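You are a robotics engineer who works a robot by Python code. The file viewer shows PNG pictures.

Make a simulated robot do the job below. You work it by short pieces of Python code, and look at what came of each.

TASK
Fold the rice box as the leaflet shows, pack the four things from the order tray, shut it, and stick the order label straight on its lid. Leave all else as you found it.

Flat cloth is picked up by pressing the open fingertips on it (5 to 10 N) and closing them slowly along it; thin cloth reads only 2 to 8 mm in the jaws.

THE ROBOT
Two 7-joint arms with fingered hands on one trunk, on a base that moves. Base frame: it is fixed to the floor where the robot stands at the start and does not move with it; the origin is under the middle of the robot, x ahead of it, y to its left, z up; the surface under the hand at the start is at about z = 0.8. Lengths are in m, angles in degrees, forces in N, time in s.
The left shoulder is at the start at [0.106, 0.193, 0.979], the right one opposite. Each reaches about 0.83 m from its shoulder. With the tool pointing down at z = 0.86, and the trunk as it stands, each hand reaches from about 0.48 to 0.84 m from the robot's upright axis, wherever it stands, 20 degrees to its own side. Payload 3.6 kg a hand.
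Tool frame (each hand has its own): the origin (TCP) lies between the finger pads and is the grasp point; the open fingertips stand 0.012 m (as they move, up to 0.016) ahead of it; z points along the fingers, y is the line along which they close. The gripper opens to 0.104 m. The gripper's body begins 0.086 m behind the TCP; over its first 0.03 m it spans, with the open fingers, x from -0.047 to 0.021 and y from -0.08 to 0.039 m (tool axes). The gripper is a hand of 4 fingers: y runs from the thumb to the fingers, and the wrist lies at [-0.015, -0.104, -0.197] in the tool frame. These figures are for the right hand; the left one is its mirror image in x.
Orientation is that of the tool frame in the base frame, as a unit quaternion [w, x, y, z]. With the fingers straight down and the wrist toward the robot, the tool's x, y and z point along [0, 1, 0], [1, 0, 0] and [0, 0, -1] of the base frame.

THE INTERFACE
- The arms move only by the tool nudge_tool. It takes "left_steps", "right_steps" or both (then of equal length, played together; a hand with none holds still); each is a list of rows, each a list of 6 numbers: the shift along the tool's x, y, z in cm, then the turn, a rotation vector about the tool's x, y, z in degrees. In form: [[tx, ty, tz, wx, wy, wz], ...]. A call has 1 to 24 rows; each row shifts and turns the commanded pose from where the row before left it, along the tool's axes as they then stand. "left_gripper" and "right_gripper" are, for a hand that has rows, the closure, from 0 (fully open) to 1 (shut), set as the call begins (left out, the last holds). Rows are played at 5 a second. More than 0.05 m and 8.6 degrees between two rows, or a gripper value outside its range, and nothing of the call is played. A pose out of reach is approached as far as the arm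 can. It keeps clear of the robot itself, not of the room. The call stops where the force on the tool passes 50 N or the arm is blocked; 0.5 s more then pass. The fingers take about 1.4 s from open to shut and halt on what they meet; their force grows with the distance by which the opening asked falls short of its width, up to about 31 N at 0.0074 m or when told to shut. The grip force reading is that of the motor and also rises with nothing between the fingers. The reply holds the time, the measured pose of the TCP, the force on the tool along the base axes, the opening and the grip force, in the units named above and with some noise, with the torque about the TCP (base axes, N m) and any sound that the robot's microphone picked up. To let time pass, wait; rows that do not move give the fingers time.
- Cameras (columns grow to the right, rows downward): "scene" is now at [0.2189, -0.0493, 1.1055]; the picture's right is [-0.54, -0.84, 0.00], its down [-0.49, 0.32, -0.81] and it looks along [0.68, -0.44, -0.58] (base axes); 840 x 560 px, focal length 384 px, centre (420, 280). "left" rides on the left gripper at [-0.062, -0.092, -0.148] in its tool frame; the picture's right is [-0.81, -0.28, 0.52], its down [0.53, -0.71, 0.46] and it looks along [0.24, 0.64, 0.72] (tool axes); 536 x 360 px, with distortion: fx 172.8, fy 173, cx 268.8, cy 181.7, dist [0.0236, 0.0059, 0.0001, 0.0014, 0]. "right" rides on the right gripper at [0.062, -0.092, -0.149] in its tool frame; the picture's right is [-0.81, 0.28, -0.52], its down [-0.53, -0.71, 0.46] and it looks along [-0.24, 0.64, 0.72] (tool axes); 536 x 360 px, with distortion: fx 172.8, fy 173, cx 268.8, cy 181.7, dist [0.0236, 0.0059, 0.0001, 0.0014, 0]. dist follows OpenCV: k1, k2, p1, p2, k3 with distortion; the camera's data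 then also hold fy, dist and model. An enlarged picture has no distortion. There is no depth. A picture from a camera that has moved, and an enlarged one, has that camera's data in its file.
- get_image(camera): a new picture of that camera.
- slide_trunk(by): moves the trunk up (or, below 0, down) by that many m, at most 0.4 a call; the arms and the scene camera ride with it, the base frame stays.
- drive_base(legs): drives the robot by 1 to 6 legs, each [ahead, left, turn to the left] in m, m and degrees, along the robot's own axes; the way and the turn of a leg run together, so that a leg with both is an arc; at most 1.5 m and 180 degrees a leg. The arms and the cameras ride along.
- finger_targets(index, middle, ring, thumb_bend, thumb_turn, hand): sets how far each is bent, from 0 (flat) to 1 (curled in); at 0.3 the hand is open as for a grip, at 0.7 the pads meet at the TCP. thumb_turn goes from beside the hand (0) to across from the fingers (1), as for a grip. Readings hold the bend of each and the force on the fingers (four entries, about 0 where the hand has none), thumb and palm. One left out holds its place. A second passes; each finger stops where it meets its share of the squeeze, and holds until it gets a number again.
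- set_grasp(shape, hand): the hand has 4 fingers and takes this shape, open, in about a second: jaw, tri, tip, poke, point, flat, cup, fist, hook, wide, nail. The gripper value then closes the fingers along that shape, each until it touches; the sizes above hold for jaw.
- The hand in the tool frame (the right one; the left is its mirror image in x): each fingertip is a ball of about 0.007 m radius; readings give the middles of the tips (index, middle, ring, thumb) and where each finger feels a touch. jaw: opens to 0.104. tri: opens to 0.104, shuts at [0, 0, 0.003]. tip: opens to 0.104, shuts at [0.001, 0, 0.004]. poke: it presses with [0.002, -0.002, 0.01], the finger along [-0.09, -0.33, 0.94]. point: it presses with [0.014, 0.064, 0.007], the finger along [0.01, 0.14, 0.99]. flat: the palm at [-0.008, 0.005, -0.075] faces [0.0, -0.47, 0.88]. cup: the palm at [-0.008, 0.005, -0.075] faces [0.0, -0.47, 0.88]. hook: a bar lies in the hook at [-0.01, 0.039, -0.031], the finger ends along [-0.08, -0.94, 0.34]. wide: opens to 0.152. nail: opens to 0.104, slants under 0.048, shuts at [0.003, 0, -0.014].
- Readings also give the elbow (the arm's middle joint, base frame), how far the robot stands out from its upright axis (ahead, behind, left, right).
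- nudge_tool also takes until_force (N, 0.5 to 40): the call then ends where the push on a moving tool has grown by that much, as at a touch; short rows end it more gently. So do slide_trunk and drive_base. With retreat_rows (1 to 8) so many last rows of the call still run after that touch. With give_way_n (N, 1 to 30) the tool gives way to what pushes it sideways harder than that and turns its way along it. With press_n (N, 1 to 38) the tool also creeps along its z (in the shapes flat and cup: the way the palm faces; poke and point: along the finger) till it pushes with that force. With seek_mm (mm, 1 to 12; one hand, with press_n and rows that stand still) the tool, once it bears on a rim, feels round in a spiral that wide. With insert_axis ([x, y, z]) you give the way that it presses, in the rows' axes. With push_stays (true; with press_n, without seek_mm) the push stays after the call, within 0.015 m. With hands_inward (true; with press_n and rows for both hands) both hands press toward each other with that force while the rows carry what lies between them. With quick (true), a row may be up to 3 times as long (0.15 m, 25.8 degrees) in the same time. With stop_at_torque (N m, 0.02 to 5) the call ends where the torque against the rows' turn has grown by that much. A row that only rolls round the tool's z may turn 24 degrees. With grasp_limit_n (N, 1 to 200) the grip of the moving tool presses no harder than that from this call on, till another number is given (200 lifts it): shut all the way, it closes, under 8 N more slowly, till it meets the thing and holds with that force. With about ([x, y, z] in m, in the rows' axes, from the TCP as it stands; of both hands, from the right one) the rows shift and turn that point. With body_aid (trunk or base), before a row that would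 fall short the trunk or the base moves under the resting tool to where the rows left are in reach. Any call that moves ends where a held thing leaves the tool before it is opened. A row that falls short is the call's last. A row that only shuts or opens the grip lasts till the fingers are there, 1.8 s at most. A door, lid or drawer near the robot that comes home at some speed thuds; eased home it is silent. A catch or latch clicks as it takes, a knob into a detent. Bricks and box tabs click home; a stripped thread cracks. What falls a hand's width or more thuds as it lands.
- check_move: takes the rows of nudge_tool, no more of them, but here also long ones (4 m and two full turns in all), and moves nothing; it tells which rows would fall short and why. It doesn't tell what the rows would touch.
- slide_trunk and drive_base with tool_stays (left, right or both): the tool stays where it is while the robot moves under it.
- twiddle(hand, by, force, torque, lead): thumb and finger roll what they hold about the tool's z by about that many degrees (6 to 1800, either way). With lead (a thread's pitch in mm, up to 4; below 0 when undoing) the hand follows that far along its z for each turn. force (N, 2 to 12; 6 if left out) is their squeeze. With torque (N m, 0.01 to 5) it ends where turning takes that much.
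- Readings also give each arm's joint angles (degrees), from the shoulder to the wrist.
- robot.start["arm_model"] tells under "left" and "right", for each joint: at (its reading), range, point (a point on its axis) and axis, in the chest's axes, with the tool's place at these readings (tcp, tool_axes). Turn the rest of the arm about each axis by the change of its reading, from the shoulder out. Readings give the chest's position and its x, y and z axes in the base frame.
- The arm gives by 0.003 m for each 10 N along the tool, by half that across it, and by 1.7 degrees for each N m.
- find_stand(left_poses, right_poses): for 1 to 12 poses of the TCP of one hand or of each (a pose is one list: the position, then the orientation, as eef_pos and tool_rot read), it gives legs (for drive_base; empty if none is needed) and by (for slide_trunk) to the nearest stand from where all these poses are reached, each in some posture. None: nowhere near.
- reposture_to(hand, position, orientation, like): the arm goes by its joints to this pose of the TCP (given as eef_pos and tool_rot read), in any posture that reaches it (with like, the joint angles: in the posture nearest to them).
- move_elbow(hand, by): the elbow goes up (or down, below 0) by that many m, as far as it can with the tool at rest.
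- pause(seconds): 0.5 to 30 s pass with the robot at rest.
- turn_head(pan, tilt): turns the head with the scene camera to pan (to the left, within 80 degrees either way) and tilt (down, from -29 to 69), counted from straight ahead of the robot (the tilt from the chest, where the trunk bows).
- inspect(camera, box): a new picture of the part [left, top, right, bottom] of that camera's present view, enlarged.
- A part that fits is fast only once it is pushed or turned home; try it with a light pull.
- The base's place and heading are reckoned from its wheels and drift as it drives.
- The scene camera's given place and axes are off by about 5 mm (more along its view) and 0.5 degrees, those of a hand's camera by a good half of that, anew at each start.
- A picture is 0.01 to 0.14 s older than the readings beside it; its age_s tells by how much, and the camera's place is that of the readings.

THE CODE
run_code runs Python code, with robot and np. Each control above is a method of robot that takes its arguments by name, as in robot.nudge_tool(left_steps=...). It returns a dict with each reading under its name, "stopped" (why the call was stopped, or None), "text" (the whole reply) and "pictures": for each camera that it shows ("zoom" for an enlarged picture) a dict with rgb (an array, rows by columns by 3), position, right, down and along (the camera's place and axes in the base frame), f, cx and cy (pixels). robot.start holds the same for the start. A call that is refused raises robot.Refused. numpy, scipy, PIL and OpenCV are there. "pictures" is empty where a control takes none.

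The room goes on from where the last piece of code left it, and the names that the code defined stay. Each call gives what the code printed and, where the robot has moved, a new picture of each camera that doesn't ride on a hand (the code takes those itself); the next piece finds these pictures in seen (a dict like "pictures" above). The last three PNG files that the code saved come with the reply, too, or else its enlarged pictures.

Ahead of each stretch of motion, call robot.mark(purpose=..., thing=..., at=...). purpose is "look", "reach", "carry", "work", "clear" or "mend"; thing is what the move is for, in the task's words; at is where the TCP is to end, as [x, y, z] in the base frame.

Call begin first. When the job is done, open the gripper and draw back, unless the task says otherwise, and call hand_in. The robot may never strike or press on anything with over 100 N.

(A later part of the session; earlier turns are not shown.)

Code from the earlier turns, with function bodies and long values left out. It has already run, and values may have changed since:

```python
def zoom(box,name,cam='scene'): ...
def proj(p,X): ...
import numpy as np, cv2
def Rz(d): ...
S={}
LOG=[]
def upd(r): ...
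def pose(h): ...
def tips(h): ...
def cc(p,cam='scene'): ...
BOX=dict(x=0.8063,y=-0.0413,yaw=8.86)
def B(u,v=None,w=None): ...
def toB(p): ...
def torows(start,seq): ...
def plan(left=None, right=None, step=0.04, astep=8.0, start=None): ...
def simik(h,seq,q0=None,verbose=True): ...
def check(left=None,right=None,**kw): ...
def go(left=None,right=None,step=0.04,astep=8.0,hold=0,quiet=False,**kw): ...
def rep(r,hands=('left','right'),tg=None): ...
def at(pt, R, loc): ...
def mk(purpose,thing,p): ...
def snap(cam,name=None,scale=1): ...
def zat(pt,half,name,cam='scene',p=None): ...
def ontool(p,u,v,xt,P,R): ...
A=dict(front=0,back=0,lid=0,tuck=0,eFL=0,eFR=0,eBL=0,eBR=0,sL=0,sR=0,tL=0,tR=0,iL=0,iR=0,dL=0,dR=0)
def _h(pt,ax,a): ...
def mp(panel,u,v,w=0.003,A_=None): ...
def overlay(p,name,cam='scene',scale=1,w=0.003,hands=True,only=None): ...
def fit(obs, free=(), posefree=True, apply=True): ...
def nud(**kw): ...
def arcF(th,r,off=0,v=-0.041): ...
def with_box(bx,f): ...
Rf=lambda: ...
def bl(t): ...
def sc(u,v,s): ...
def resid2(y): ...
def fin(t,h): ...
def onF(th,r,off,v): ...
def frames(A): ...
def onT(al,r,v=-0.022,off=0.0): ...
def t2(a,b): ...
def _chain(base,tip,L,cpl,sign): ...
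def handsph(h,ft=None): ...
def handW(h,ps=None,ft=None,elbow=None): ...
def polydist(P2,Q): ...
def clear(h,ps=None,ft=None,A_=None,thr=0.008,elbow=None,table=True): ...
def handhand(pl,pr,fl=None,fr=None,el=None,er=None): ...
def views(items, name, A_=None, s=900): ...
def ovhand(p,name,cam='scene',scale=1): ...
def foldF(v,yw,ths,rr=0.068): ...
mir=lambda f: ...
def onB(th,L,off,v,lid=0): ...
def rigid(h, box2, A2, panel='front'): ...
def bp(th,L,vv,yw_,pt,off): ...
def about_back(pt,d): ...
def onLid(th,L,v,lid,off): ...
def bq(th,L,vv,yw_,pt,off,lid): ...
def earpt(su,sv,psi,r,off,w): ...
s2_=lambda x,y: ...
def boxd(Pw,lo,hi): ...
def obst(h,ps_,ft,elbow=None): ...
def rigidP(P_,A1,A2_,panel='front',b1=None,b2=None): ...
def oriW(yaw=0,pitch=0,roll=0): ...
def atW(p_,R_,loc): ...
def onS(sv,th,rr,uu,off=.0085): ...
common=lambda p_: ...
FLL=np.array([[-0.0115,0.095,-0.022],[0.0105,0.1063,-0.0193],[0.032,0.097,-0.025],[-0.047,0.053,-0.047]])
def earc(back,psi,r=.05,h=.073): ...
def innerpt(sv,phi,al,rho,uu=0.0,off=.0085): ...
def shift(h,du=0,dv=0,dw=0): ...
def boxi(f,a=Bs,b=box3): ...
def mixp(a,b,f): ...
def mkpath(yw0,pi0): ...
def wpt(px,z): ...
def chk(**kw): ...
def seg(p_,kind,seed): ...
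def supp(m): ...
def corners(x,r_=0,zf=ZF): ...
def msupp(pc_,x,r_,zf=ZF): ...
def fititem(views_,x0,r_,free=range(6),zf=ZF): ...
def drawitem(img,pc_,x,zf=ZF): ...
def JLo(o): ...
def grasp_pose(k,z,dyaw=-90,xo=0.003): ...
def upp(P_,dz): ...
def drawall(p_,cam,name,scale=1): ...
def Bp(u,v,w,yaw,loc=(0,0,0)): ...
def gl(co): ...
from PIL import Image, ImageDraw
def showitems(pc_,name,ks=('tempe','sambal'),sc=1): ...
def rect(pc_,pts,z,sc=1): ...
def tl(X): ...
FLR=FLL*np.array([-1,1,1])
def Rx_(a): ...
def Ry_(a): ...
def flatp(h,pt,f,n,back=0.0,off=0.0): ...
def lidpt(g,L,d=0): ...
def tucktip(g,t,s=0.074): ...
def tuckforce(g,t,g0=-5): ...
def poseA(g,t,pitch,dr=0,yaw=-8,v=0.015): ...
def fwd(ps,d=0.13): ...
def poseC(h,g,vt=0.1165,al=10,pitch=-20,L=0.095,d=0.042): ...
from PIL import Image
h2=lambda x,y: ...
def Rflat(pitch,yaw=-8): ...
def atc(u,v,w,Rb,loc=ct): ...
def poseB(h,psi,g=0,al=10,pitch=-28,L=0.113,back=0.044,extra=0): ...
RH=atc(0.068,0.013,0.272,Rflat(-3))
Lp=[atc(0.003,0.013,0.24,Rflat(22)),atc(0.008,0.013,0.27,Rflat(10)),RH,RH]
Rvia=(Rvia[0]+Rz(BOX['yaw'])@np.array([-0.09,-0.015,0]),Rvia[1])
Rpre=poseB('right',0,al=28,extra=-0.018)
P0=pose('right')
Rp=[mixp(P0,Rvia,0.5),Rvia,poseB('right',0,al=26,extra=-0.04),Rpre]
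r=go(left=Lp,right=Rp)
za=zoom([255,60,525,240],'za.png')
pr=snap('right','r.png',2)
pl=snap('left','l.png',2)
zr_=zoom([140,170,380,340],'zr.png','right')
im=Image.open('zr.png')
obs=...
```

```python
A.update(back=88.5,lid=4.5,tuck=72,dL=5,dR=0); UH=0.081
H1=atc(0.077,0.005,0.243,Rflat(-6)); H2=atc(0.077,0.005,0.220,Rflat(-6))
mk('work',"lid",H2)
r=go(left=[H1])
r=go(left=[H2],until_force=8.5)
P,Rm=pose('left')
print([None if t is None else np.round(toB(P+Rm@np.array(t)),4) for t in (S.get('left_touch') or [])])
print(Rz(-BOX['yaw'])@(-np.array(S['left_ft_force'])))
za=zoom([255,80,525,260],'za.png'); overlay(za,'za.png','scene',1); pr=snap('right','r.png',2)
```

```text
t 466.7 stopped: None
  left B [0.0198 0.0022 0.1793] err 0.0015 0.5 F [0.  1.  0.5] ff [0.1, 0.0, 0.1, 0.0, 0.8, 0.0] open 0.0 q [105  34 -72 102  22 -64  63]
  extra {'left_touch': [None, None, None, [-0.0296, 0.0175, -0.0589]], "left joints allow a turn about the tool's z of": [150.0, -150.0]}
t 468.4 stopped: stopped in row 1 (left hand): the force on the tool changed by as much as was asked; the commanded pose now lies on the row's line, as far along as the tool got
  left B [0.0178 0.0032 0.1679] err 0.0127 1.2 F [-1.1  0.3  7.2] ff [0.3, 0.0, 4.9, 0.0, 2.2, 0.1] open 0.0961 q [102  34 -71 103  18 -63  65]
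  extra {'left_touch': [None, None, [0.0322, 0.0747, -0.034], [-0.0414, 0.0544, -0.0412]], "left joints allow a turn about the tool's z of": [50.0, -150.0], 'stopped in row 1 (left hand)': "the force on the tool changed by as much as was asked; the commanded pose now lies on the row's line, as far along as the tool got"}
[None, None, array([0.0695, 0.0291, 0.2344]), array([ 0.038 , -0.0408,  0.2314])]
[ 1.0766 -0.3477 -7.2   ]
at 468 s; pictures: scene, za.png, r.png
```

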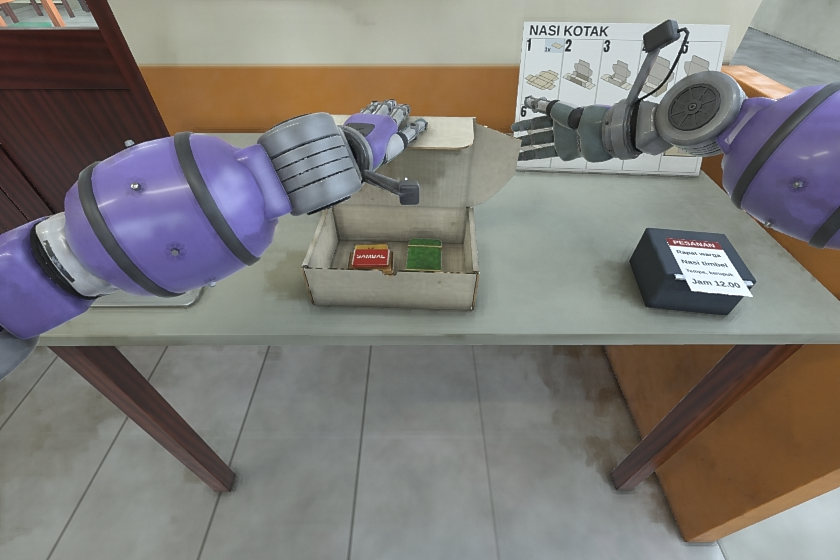

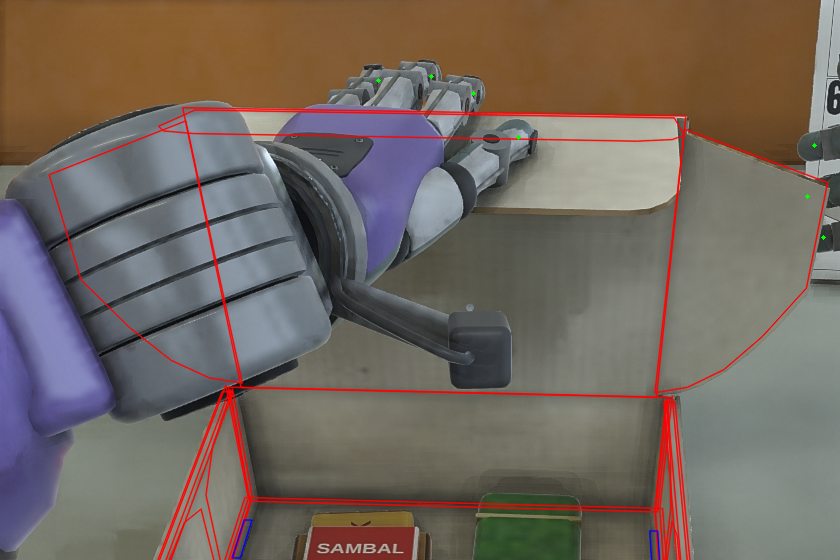

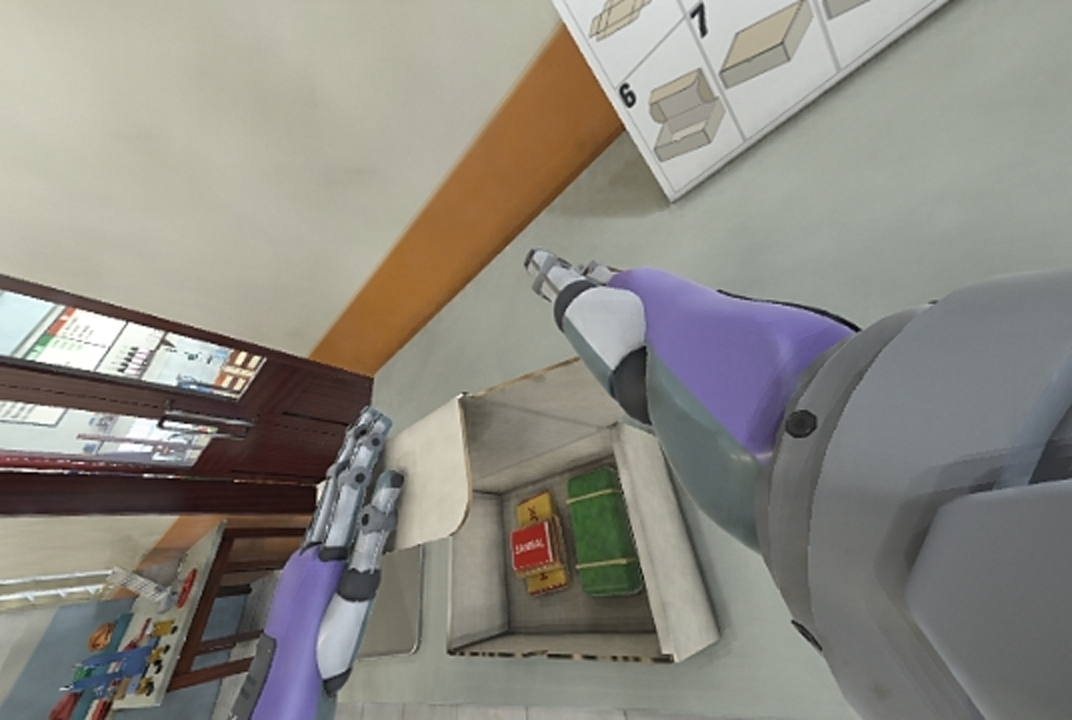

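```python
def poseC(h,g,vt=0.120,al=10,pitch=-28,L=0.100,d=0.028):
    sg=1 if h=='left' else -1
    e=lidpt(g,L,d); Rb=Rz(-sg*al)@Ry_(-pitch); n=Rb@np.array([0,-sg,0])
    return flatp(h,np.array([e[0],sg*vt,e[1]]),Rb@[1,0,0],n)
g0=4
RB=[poseB('right',ps,g0,al=al,extra=ex) for ps,al,ex in [(0,28,-0.002),(10,28,0.003),(22,27,0.003),(36,24,.002),(50,19,.002),(63,14,.002),(75,11,.002)]]+[poseC('right',g0)]
for q in RB: print(np.round(toB(q[0]+q[1]@FLR[1]),3),handhand(pose('left'),q,FLL,FLR))
Lh=upp(pose('left'),-0.003)
chk(right=RB)
mk('work',"lid's right dust flap",RB[-1])
r=go(left=[Lh]*len(RB),right=RB,step=0.012,astep=4)
def touches(h):
    P_,R_=pose(h); return [None if (t is None or f_<0.25) else np.round(toB(P_+R_@np.array(t)),4).tolist() for t,f_ in zip(S.get(h+'_touch') or [],S[h+'_finger forces'][:3]+S[h+'_finger forces'][4:5])]
def FB(h): return np.round(Rz(-BOX['yaw'])@(-np.array(S[h+'_ft_force'])),1)
for h in('left','right'): print(touches(h),FB(h))
print(np.round([toB(t) for t in tips('right')],4))
za=zoom([255,80,525,260],'za.png'); pr=snap('right','r.png',2); pl=snap('left','l.png',2)
```

```text
[ 0.112 -0.172  0.172] thumbtip/thumbtip:128
[ 0.097 -0.166  0.171] thumbtip/thumbtip:118
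[ 0.084 -0.163  0.17 ] thumbtip/thumbtip:111
[ 0.07  -0.158  0.169] thumbtip/thumbtip:102
[ 0.059 -0.149  0.168] thumbtip/thumbtip:91
[ 0.051 -0.14   0.167] thumbtip/thumbtip:80
[ 0.046 -0.128  0.167] thumbtip/thumbtip:68
[ 0.046 -0.12   0.177] thumbtip/thumbtip:61
right rows 8 worst [0.     0.0001 4.    ] q [112  44 -82 112  35 -48 157] elbowW [ 0.3203 -0.392   1.0866] every row is in reach 
t 472.3 stopped: None
  left B [0.0168 0.0043 0.1655] err 0.0016 0.4 F [-0.5  0.6  8. ] ff [2.3, 0.0, 2.5, 0.0, 3.2, 0.0] open 0.0961 q [102  34 -71 102  18 -63  65]
  right B [-0.0289 -0.057   0.2205] err 0.0025 0.5 F [ 0.5 -2.9 -1.8] ff [1.4, 0.2, 1.3, 0.0, 0.0, 0.0] open 0.0 q [110  44 -80 112  35 -49 156]
  extra {'left_touch': [[-0.0122, 0.0807, -0.0326], None, [0.0319, 0.0762, -0.0357], [-0.0406, 0.0554, -0.0411]], 'right_touch': [[0.0112, 0.0948, -0.021], None, [-0.0331, 0.0938, -0.0188], None], "left joints allow a turn about the tool's z of": [50.0, -150.0], "right joints allow a turn about the tool's z of": [130.0, -360.0]}
[[0.0684, -0.014, 0.2343], None, [0.0692, 0.0304, 0.2339], [0.0385, -0.0385, 0.2296]] [ 0.5 -0.6 -8. ]
[[0.0454, -0.1169, 0.1993], None, [0.0247, -0.1181, 0.1601], None] [-0.5  2.9  1.8]
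[[ 0.046  -0.1235  0.1994]
 [ 0.0448 -0.1241  0.1759]
 [ 0.0263 -0.1238  0.1602]
 [ 0.0189 -0.1206  0.2476]]
at 472 s; pictures: scene, za.png, r.png, l.png
```

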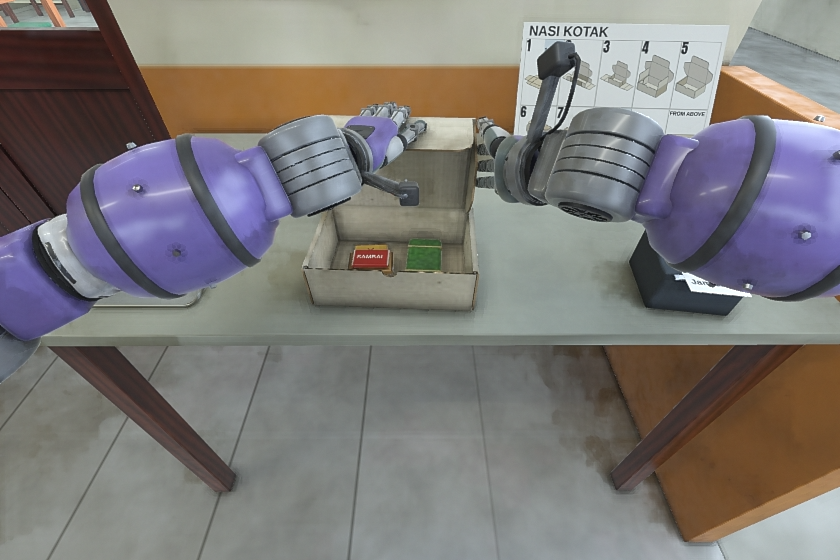

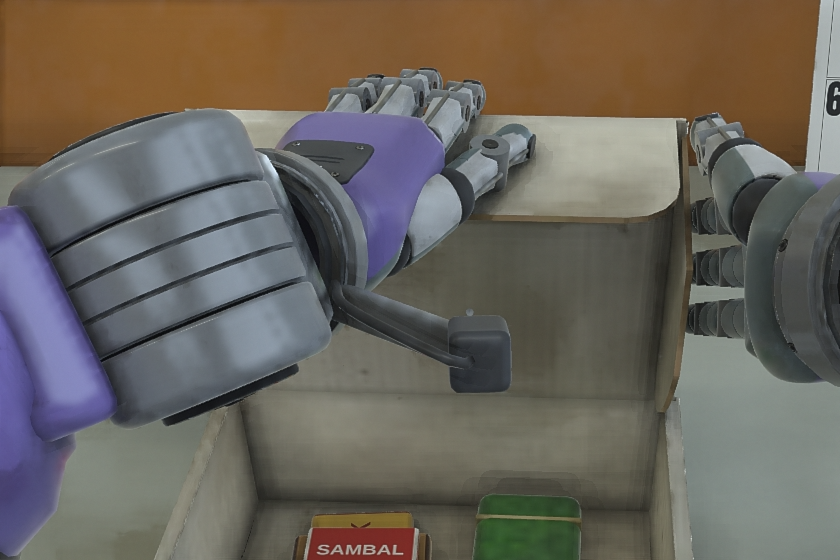

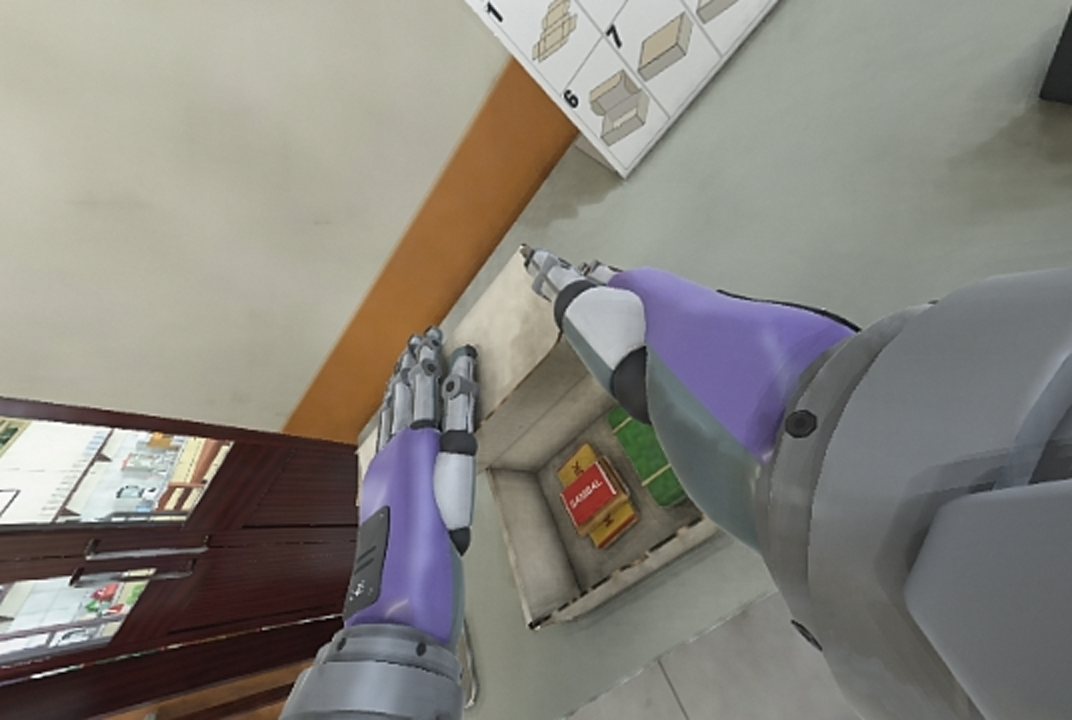

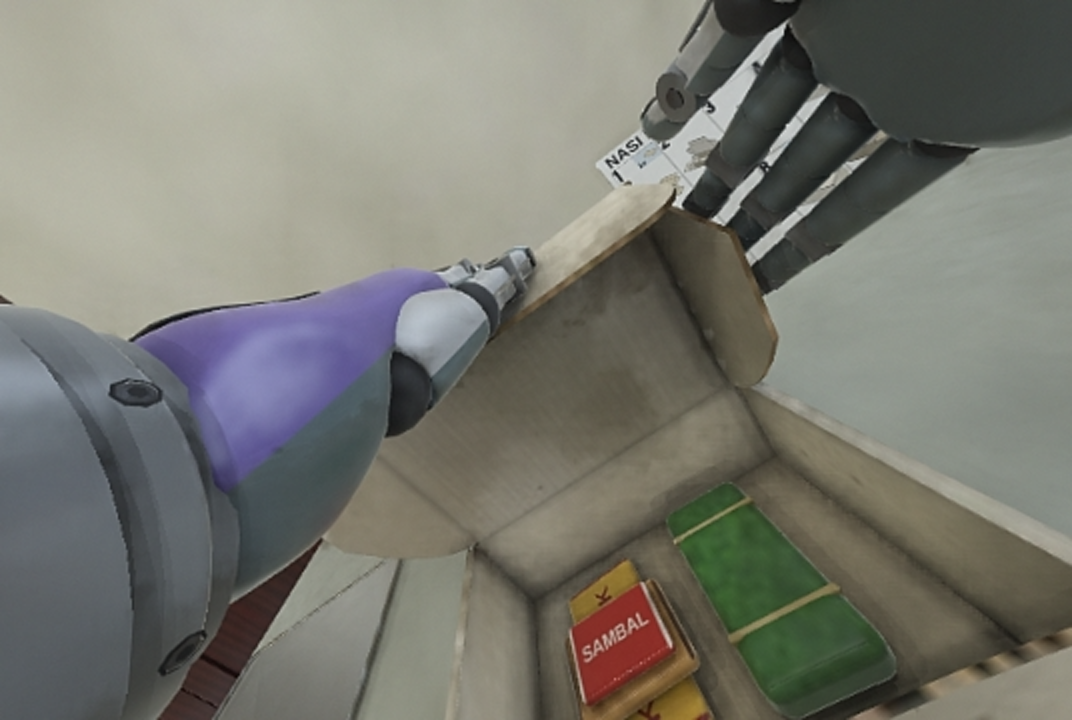

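```python
A.update(tuck=100,dR=86,lid=5.5,back=88.5)
zb=zoom([430,110,520,230],'zb.png')
zl=zoom([300,80,440,230],'zl.png','left')
overlay(zb,'zb2.png','scene',1); overlay(zl,'zl2.png','left',2)
im=Image.open('zb.png'); im2=Image.open('zb2.png'); o=Image.new('RGB',(im.width*2,im.height)); o.paste(im,(0,0)); o.paste(im2,(im.width,0)); o=o.resize((o.width*3//2,o.height*3//2),Image.LANCZOS); o.save('zb3.png'); print(im.size)
```

```text
(840, 560)
at 472 s; pictures: zl.png, zb2.png, zl2.png
```

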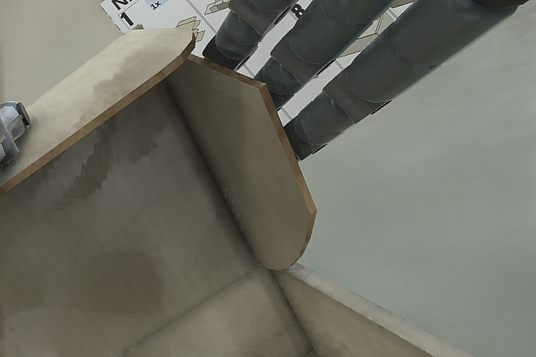

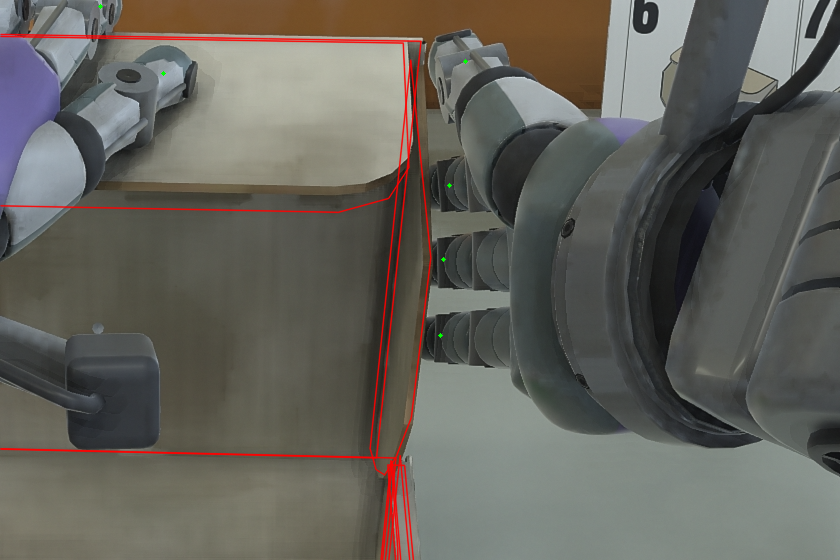

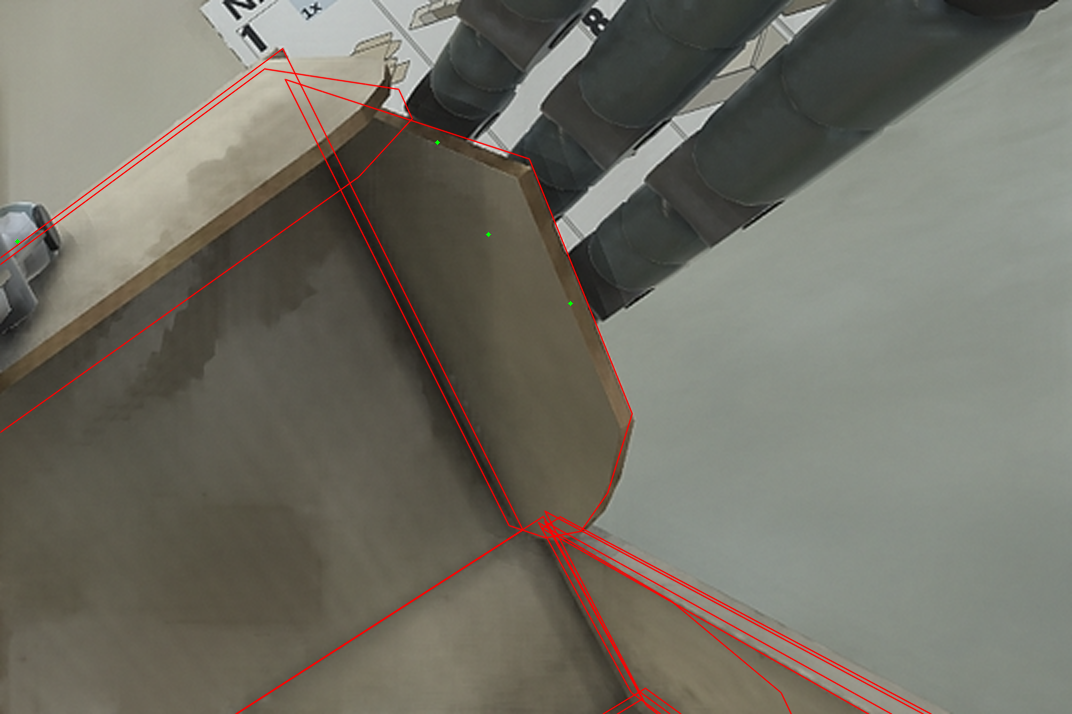

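```python
zb=zoom([452,170,502,220],'zb.png'); zb2=zoom([452,220,502,280],'zb2.png')
zbc=cc(zb,'scene'); zb2c=cc(zb2,'scene')
def lineB(pc_,name,lines,src):
    im=Image.open(src).convert('RGB'); d=ImageDraw.Draw(im)
    for pts,col in lines:
        for a_,b_ in zip(pts[:-1],pts[1:]):
            for t_ in np.linspace(0,1,12):
                q=proj(pc_,B(*(np.array(a_)*(1-t_)+np.array(b_)*t_))); d.ellipse([q[0]-1.5,q[1]-1.5,q[0]+1.5,q[1]+1.5],fill=col)
    im.save(name)
Ls=[([(0.079,-0.1155,0.081),(-0.079,-0.1155,0.081)],(255,0,0)),([(0.079,-0.1245,0.081),(-0.079,-0.1245,0.081)],(255,255,0))]
def flapline(v,g=4):
    return [(lidpt(g,L_,d_)[0],v,lidpt(g,L_,d_)[1]) for L_,d_ in [(0.003,0),(0.007,0.016),(0.019,0.034),(0.04,0.051),(0.069,0.069),(0.124,0.069)]]
Ls.append((flapline(-0.1155),(0,255,255)))
lineB(zbc,'zb.png',Ls,'zb.png'); lineB(zb2c,'zb2.png',Ls,'zb2.png')
```

```text
at 472 s; pictures: zb.png, zb2.png
```

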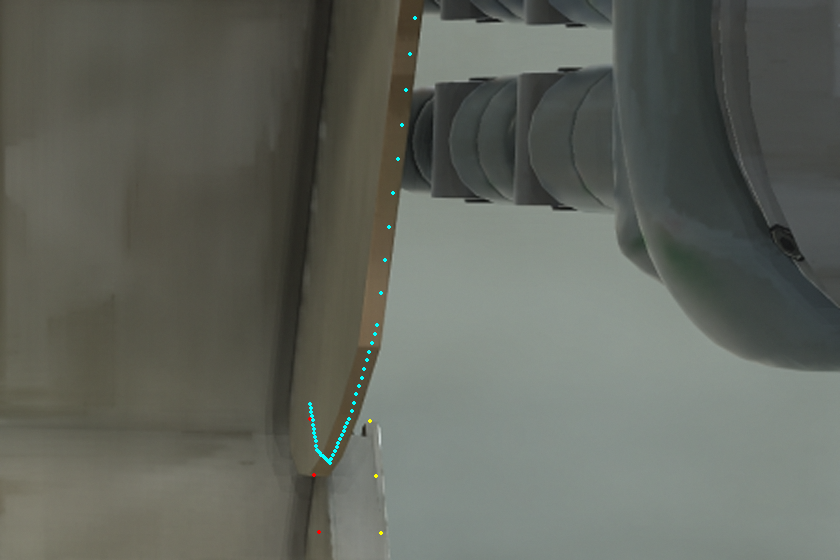

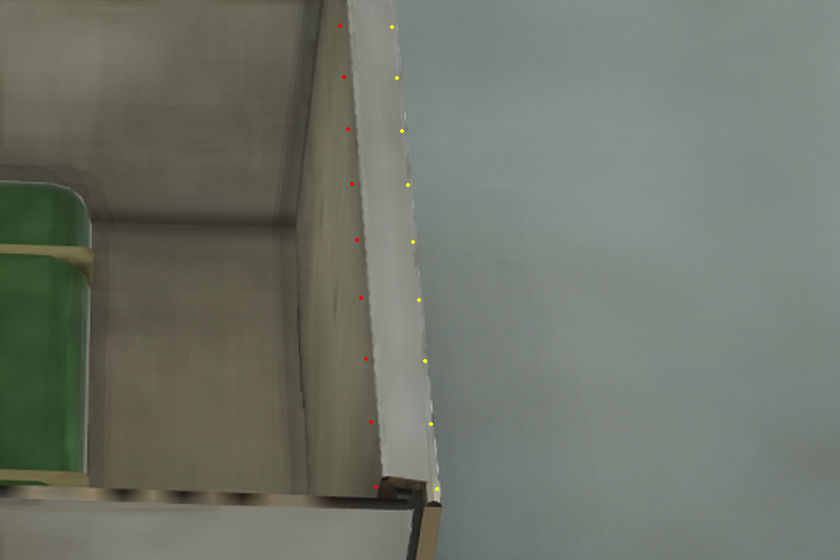

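```python
d_=Rz(BOX['yaw'])@np.array([0,-0.001,0]); BOX['x']+=d_[0]; BOX['y']+=d_[1]
A.update(tuck=72,dR=72,dL=4,lid=5,back=88.5)
g0=3.5
RO=poseC('right',g0,vt=0.1335,al=12,L=0.097,d=0.019)
RO1=poseC('right',g0,vt=0.131,al=11,L=0.098,d=0.027)
def poseBL(ps,al,ex): return poseB('left',ps,g0,al=al,L=0.120,back=0.054,extra=ex)
Lpre=poseBL(4,17,-0.012)
P0=pose('left')
L1=shift('left',-0.004,0,0.012); L2=shift('left',-0.012,0.01,0.042)
Lv=poseBL(4,14,-0.04); Lv=upp(Lv,0.05)
L3=mixp(L2,Lv,0.5); L3=(L3[0]+np.array([0,0,0.025]),L3[1])
Lp=[P0,L1,L2,L3,Lv,Lpre]; Rp=[RO1,RO,RO,RO,RO,RO]
for a_,b_ in zip(Lp[1:-1],Lp[2:]):
    for f_ in (.25,.5,.75,1): 
        q=mixp(a_,b_,f_); print(np.round(toB(q[0]+q[1]@FLL[1]),3),clear('left',q,FLL,thr=0.015))
chk(left=Lp,right=Rp)
```

```text
[0.094 0.008 0.255] thumb-tuck:-9 thumbtip-tuck:-6 palm-tuck:-3 ring-tuck:-2 index-tuck:-1 middle-tuck:-0 thenar-tuck:6 indextip-tuck:12 indextip-lid:12 middle-lid:14 middletip-tuck:14 middletip-lid:14
[0.092 0.01  0.262] thumb-tuck:-2 thumbtip-tuck:0 palm-tuck:4 ring-tuck:5 index-tuck:6 middle-tuck:7 thenar-tuck:9
[0.09  0.013 0.27 ] thumb-tuck:6 thumbtip-tuck:7 palm-tuck:12 ring-tuck:13 index-tuck:13 middle-tuck:14 thenar-tuck:14
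[0.088 0.015 0.277] thumb-tuck:13 thumbtip-tuck:14
[0.098 0.049 0.283] 
[0.107 0.08  0.286] 
[0.114 0.11  0.287] 
[0.119 0.137 0.286] 
[0.123 0.161 0.271] 
[0.126 0.183 0.255] 
[0.127 0.201 0.239] 
[0.127 0.216 0.224] 
[0.125 0.208 0.211] 
[0.123 0.201 0.199] 
[0.122 0.194 0.186] 
[0.12  0.186 0.174] middle-dL:9
left rows 17 worst [ 0.  0. 16.] q [ 89  46 -41  80  86 -49  76] elbowW [0.2881 0.4003 1.0187] right rows 17 worst [0. 0. 1.] q [111  47 -81 110  40 -43 150] elbowW [ 0.3116 -0.4032  1.0851] every row is in reach
at 472 s; pictures: scene
```

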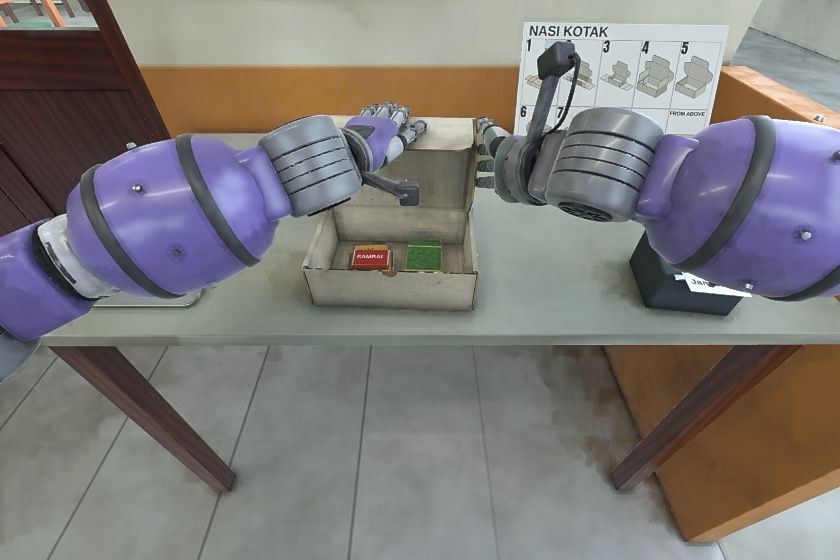

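```python
RO=poseC('right',g0,vt=0.136,al=12,L=0.097,d=0.019); RO1=poseC('right',g0,vt=0.133,al=11,L=0.098,d=0.027)
Lp=[P0,L1]+[upp(q,0.005) for q in (L2,L3,Lv,Lpre)]; Rp=[RO1,RO,RO,RO,RO,RO]
mk('reach',"lid's left dust flap",Lpre)
r=go(left=Lp,right=Rp)
for h in('left','right'): print(touches(h),FB(h),np.round([toB(t) for t in tips(h)],4).tolist())
za=zoom([255,80,525,260],'za.png'); overlay(za,'za.png','scene',1); pl=snap('left'); overlay(pl,'l.png','left',2)
zb=zoom([290,190,490,320],'zb.png');  overlay(zb,'zb.png','scene',1)
```

```text
t 476.2 stopped: None
  left B [0.0408 0.1291 0.2186] err 0.0061 1.1 F [ 0.4  0.6 -0.1] ff [0.1, 0.0, 0.0, 0.1, 0.0, 0.0] open 0.0961 q [ 90  45 -40  80  83 -51  77]
  right B [-0.0192 -0.0728  0.2218] err 0.0025 0.4 F [ 0.3 -1.1  0.6] ff [0.0, 0.0, 0.6, 0.0, 0.0, 0.0] open 0.0959 q [111  47 -81 110  41 -43 149]
  extra {'right_touch': [None, None, [-0.0346, 0.0934, -0.0207], None], "left joints allow a turn about the tool's z of": [90.0, -70.0], "right joints allow a turn about the tool's z of": [130.0, -360.0]}
[None, None, None, None] [-0.4 -0.6  0.1] [[0.1212, 0.1846, 0.1974], [0.1216, 0.1853, 0.1721], [0.101, 0.1847, 0.1592], [0.0956, 0.1859, 0.2446]]
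[None, None, [0.0358, -0.1334, 0.1614], None] [-0.3  1.1 -0.6] [[0.0581, -0.1323, 0.2027], [0.0576, -0.135, 0.1775], [0.0382, -0.1385, 0.1628], [0.0311, -0.1342, 0.2495]]
at 476 s; pictures: scene, za.png, l.png, zb.png
```

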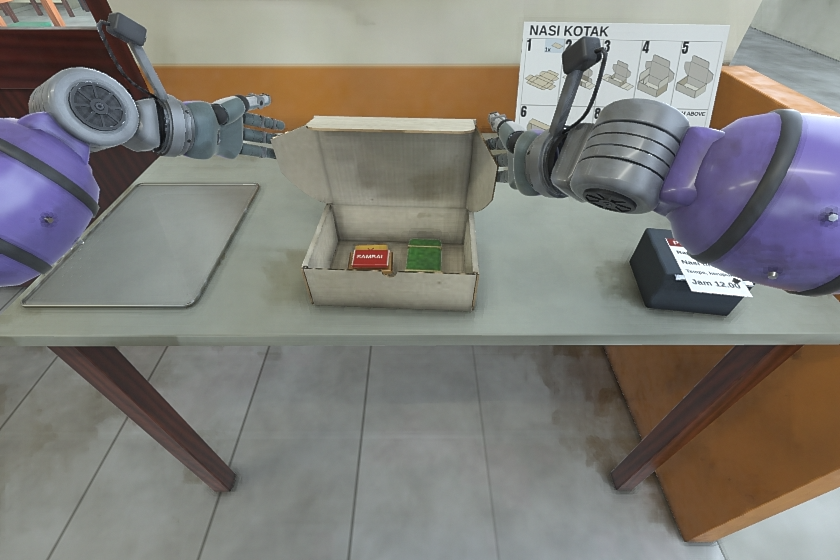

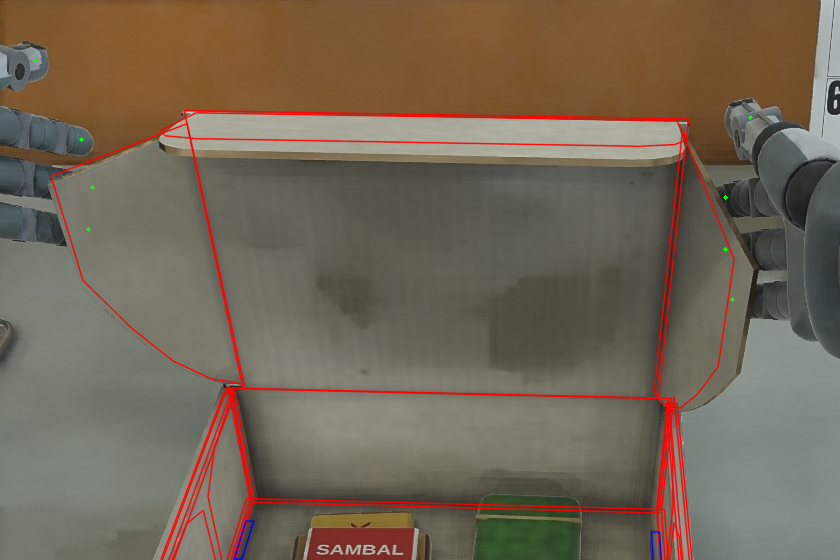

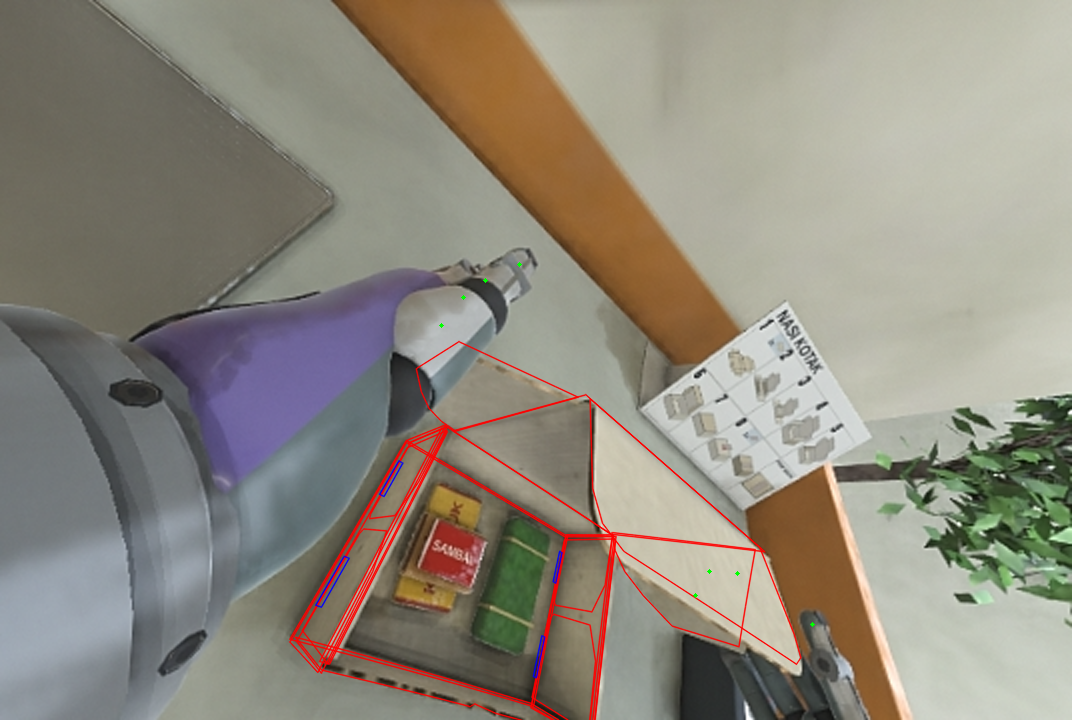

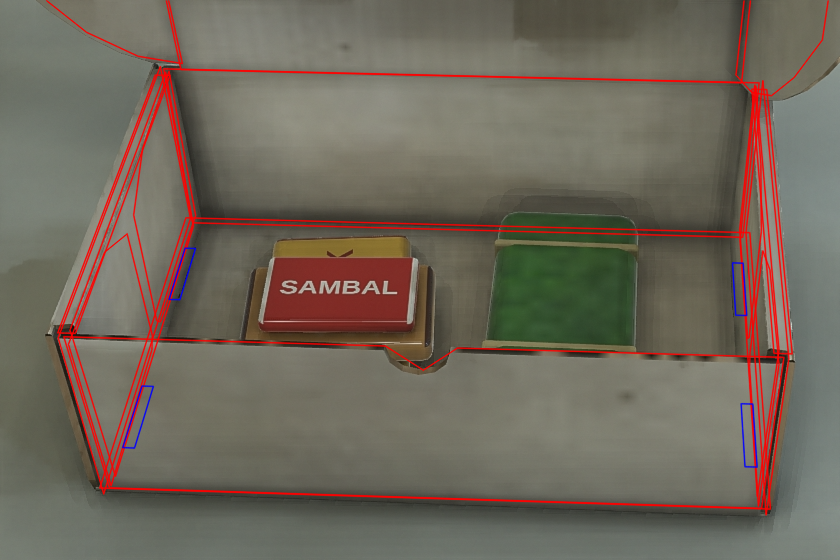

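```python
g0=3.5
LB=[poseBL(ps,al,ex) for ps,al,ex in [(4,17,-0.002),(11,17,0.003),(21,17,0.004),(35,16,.003),(50,14,.002),(63,12,.002),(75,11,.002)]]+[poseC('left',g0,vt=0.1175,L=0.097,d=0.021)]
RBk=[poseC('right',g0,vt=vt,al=al,L=0.098,d=0.019) for vt,al in [(0.127,11),(0.121,10),(0.1185,10),(0.1185,10),(0.119,10),(0.119,10),(0.1185,10),(0.117,10)]]
for q in LB: print(np.round(toB(q[0]+q[1]@FLL[1]),3))
chk(left=LB,right=RBk)
mk('work',"lid's left dust flap",LB[-1])
r=go(left=LB,right=RBk,step=0.012,astep=4)
for h in('left','right'): print(touches(h),FB(h),np.round([toB(t) for t in tips(h)],4).tolist())
A.update(dL=90,dR=90,tuck=78)
za=zoom([280,100,500,320],'za.png'); overlay(za,'za2.png','scene',1)
```

```text
[0.117 0.176 0.174]
[0.107 0.171 0.173]
[0.095 0.166 0.172]
[0.081 0.16  0.172]
[0.068 0.151 0.171]
[0.06  0.139 0.17 ]
[0.055 0.127 0.17 ]
[0.054 0.118 0.175]
left rows 8 worst [0. 0. 3.] q [ 83  48 -42 108  54 -51 115] elbowW [0.2695 0.4071 0.9992] right rows 8 worst [0. 0. 0.] q [110  43 -80 110  36 -48 154] elbowW [ 0.3241 -0.3865  1.0793] every row is in reach 
t 479.4 stopped: None
  left B [-0.0225  0.0565  0.2206] err 0.0042 0.6 F [ 0.3  5.3 -1.1] ff [1.9, 1.2, 1.6, 0.1, 0.0, 0.0] open 0.0001 q [ 82  48 -42 109  54 -52 116]
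  right B [-0.0176 -0.0536  0.2214] err 0.0016 0.4 F [ 0.3 -3.4  0.9] ff [2.3, 0.9, 0.9, 0.0, 0.1, 0.0] open 0.0959 q [110  43 -79 110  36 -48 154]
  extra {'left_touch': [[-0.0108, 0.0944, -0.022], [0.0104, 0.1037, -0.0161], [0.0339, 0.097, -0.0218], None], 'right_touch': [[0.0112, 0.0929, -0.0207], [-0.01, 0.1035, -0.0137], [-0.0318, 0.0935, -0.0174], None], "left joints allow a turn about the tool's z of": [360.0, -120.0], "right joints allow a turn about the tool's z of": [130.0, -360.0]}
[[0.0508, 0.1173, 0.1997], [0.0506, 0.1179, 0.1758], [0.0322, 0.1219, 0.1592], None] [-0.3 -5.3  1.1] [[0.0518, 0.1224, 0.1994], [0.0506, 0.124, 0.1751], [0.0331, 0.1269, 0.1601], [0.0244, 0.1198, 0.2468]]
[[0.0554, -0.1123, 0.2013], [0.0568, -0.1124, 0.1766], [0.0373, -0.113, 0.1622], None] [-0.3  3.4 -0.9] [[0.0567, -0.118, 0.202], [0.0565, -0.1169, 0.1774], [0.0366, -0.1184, 0.1609], [0.0299, -0.1173, 0.2488]]
at 479 s; pictures: scene, za.png, za2.png
```

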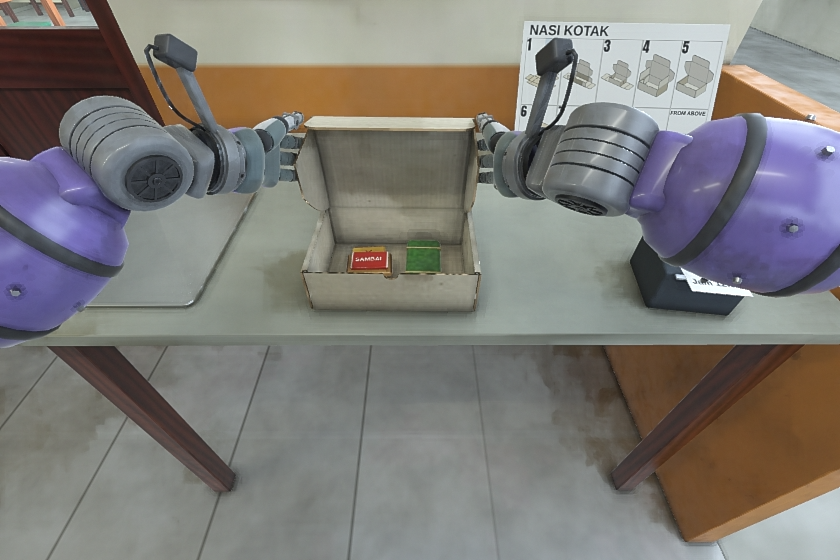

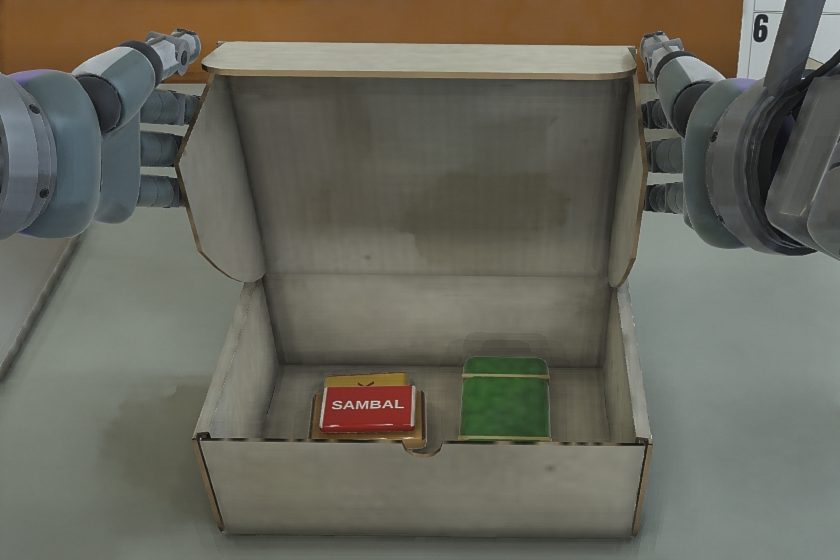

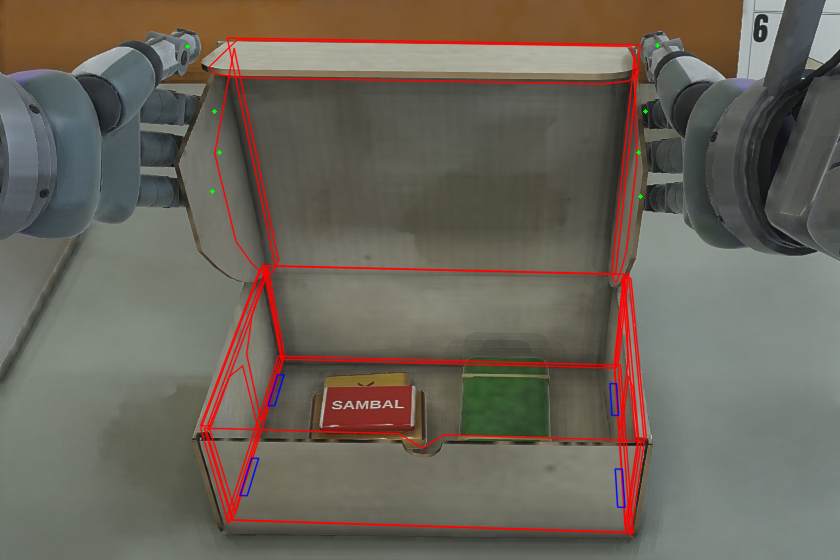

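```python
A.update(dL=82,dR=88,lid=0)
obs=[(za,'scene',('sL',-0.0805,0.123,0.0015),(221,532)),(za,'scene',('sR',-0.0805,-0.123,0.0015),(638,537)),
(za,'scene',('sL',-0.0805,0.2015,0.0015),(194,439)),(za,'scene',('sR',-0.0805,-0.2015,0.0015),(650,443)),
(za,'scene',('lid',0.311,-0.113,0.0),(634,47)),(za,'scene',('lid',0.311,0.113,0.0),(218,42)),
(za,'scene',('tuck',0.384,0.088,0.0015),(238,72)),(za,'scene',('tuck',0.384,-0.088,0.0015),(596,76)),
(za,'scene',('dL',0.281,0.1813,0.0015),(178,167)),(za,'scene',('dL',0.2256,0.1814,0.0015),(199,252)),
(za,'scene',('dR',0.281,-0.1813,0.0015),(645,172)),(za,'scene',('dR',0.2256,-0.1814,0.0015),(634,258)),
(za,'scene',('back',0.157,-0.12,0.0015),(625,284)),(za,'scene',('back',0.157,0.12,0.0015),(247,279))]
fit(obs,free=('back','lid','tuck','dL','dR'),posefree=True)
overlay(za,'za2.png','scene',1)
zL=zoom([285,150,345,230],'zL.png'); zR=zoom([445,150,505,230],'zR.png')
g_=A['back']+A['lid']-90; UH=mp('lid',0.157,0,0.0015)[0]; print(g_,UH)
for zz,nm_,sg in((zL,'zL.png',1),(zR,'zR.png',-1)):
    Ls=[([(0.079,sg*0.1155,0.081),(-0.079,sg*0.1155,0.081)],(255,0,0)),([(0.079,sg*0.1245,0.081),(-0.079,sg*0.1245,0.081)],(255,255,0)),(flapline(sg*0.1155,g_),(0,255,255))]
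    lineB(cc(zz,'scene'),nm_,Ls,nm_)
for h in('left','right'): print(touches(h))
```

```text
fit [  0.6914   0.0345 -25.5277] {'back': np.float64(95.7), 'lid': np.float64(-3.5), 'tuck': np.float64(74.9), 'dL': np.float64(79.0), 'dR': np.float64(87.3)} res mm [2.2 2.2 1.1 0.6 1.  2.5 4.9 1.5 2.2 1.2 2.3 0.1 2.3 5.3]
2.2178374202491256 0.07129445511611349
[[0.0589, 0.1147, 0.1997], [0.0587, 0.1153, 0.1758], [0.0404, 0.1198, 0.1592], None]
[[0.0572, -0.115, 0.2013], [0.0585, -0.1151, 0.1766], [0.0391, -0.1152, 0.1622], None]
at 479 s; pictures: za2.png, zL.png, zR.png
```

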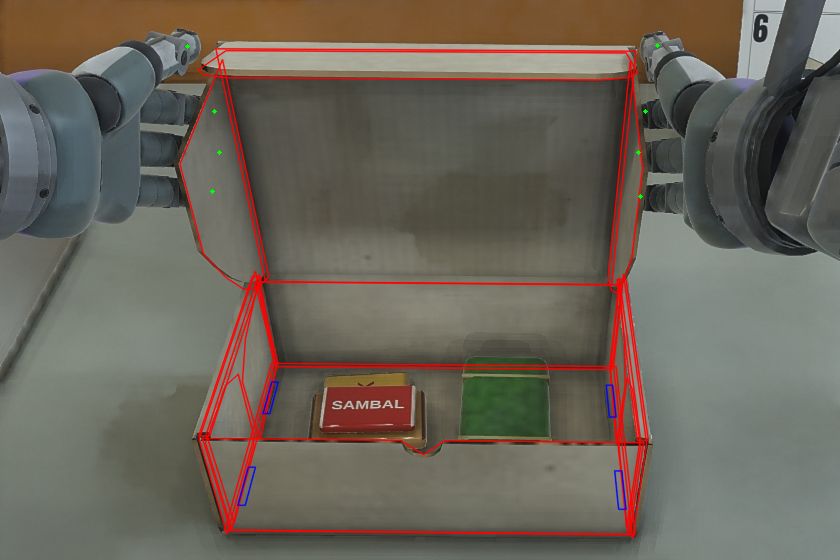

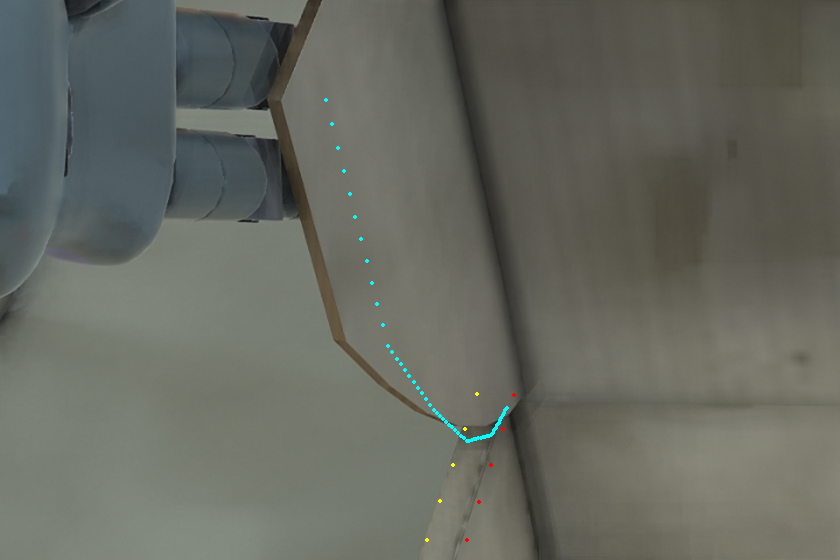

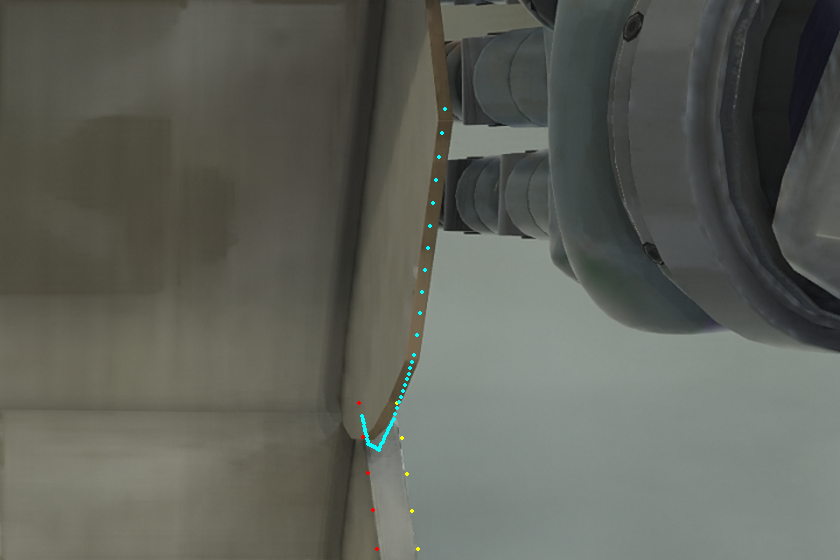

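```python
A.update(back=89,lid=2)
fit(obs[:-2],free=('lid','tuck','dL','dR'),posefree=True)
g_=A['back']+A['lid']-90; UH=mp('lid',0.157,0,0.0015)[0]; print(g_,UH)
zl=zoom([150,130,390,330],'zl.png','left'); overlay(zl,'zl.png','left',2)
zr_=zoom([146,130,386,330],'zr.png','right'); overlay(zr_,'zr.png','right',2)
overlay(za,'za2.png','scene',1)
for h in('left','right'): print(touches(h))
```

```text
fit [  0.6915   0.0342 -25.6353] {'lid': np.float64(6.0), 'tuck': np.float64(72.6), 'dL': np.float64(77.0), 'dR': np.float64(86.9)} res mm [2.3 2.  1.4 0.5 1.  1.5 4.  1.7 1.4 1.3 0.7 0.6]
5.011873338850549 0.0803612877021081
[[0.0584, 0.1151, 0.1997], [0.0582, 0.1157, 0.1758], [0.0399, 0.1201, 0.1592], None]
[[0.0572, -0.1146, 0.2013], [0.0585, -0.1147, 0.1766], [0.0391, -0.1148, 0.1622], None]
at 479 s; pictures: zl.png, zr.png, za2.png
```

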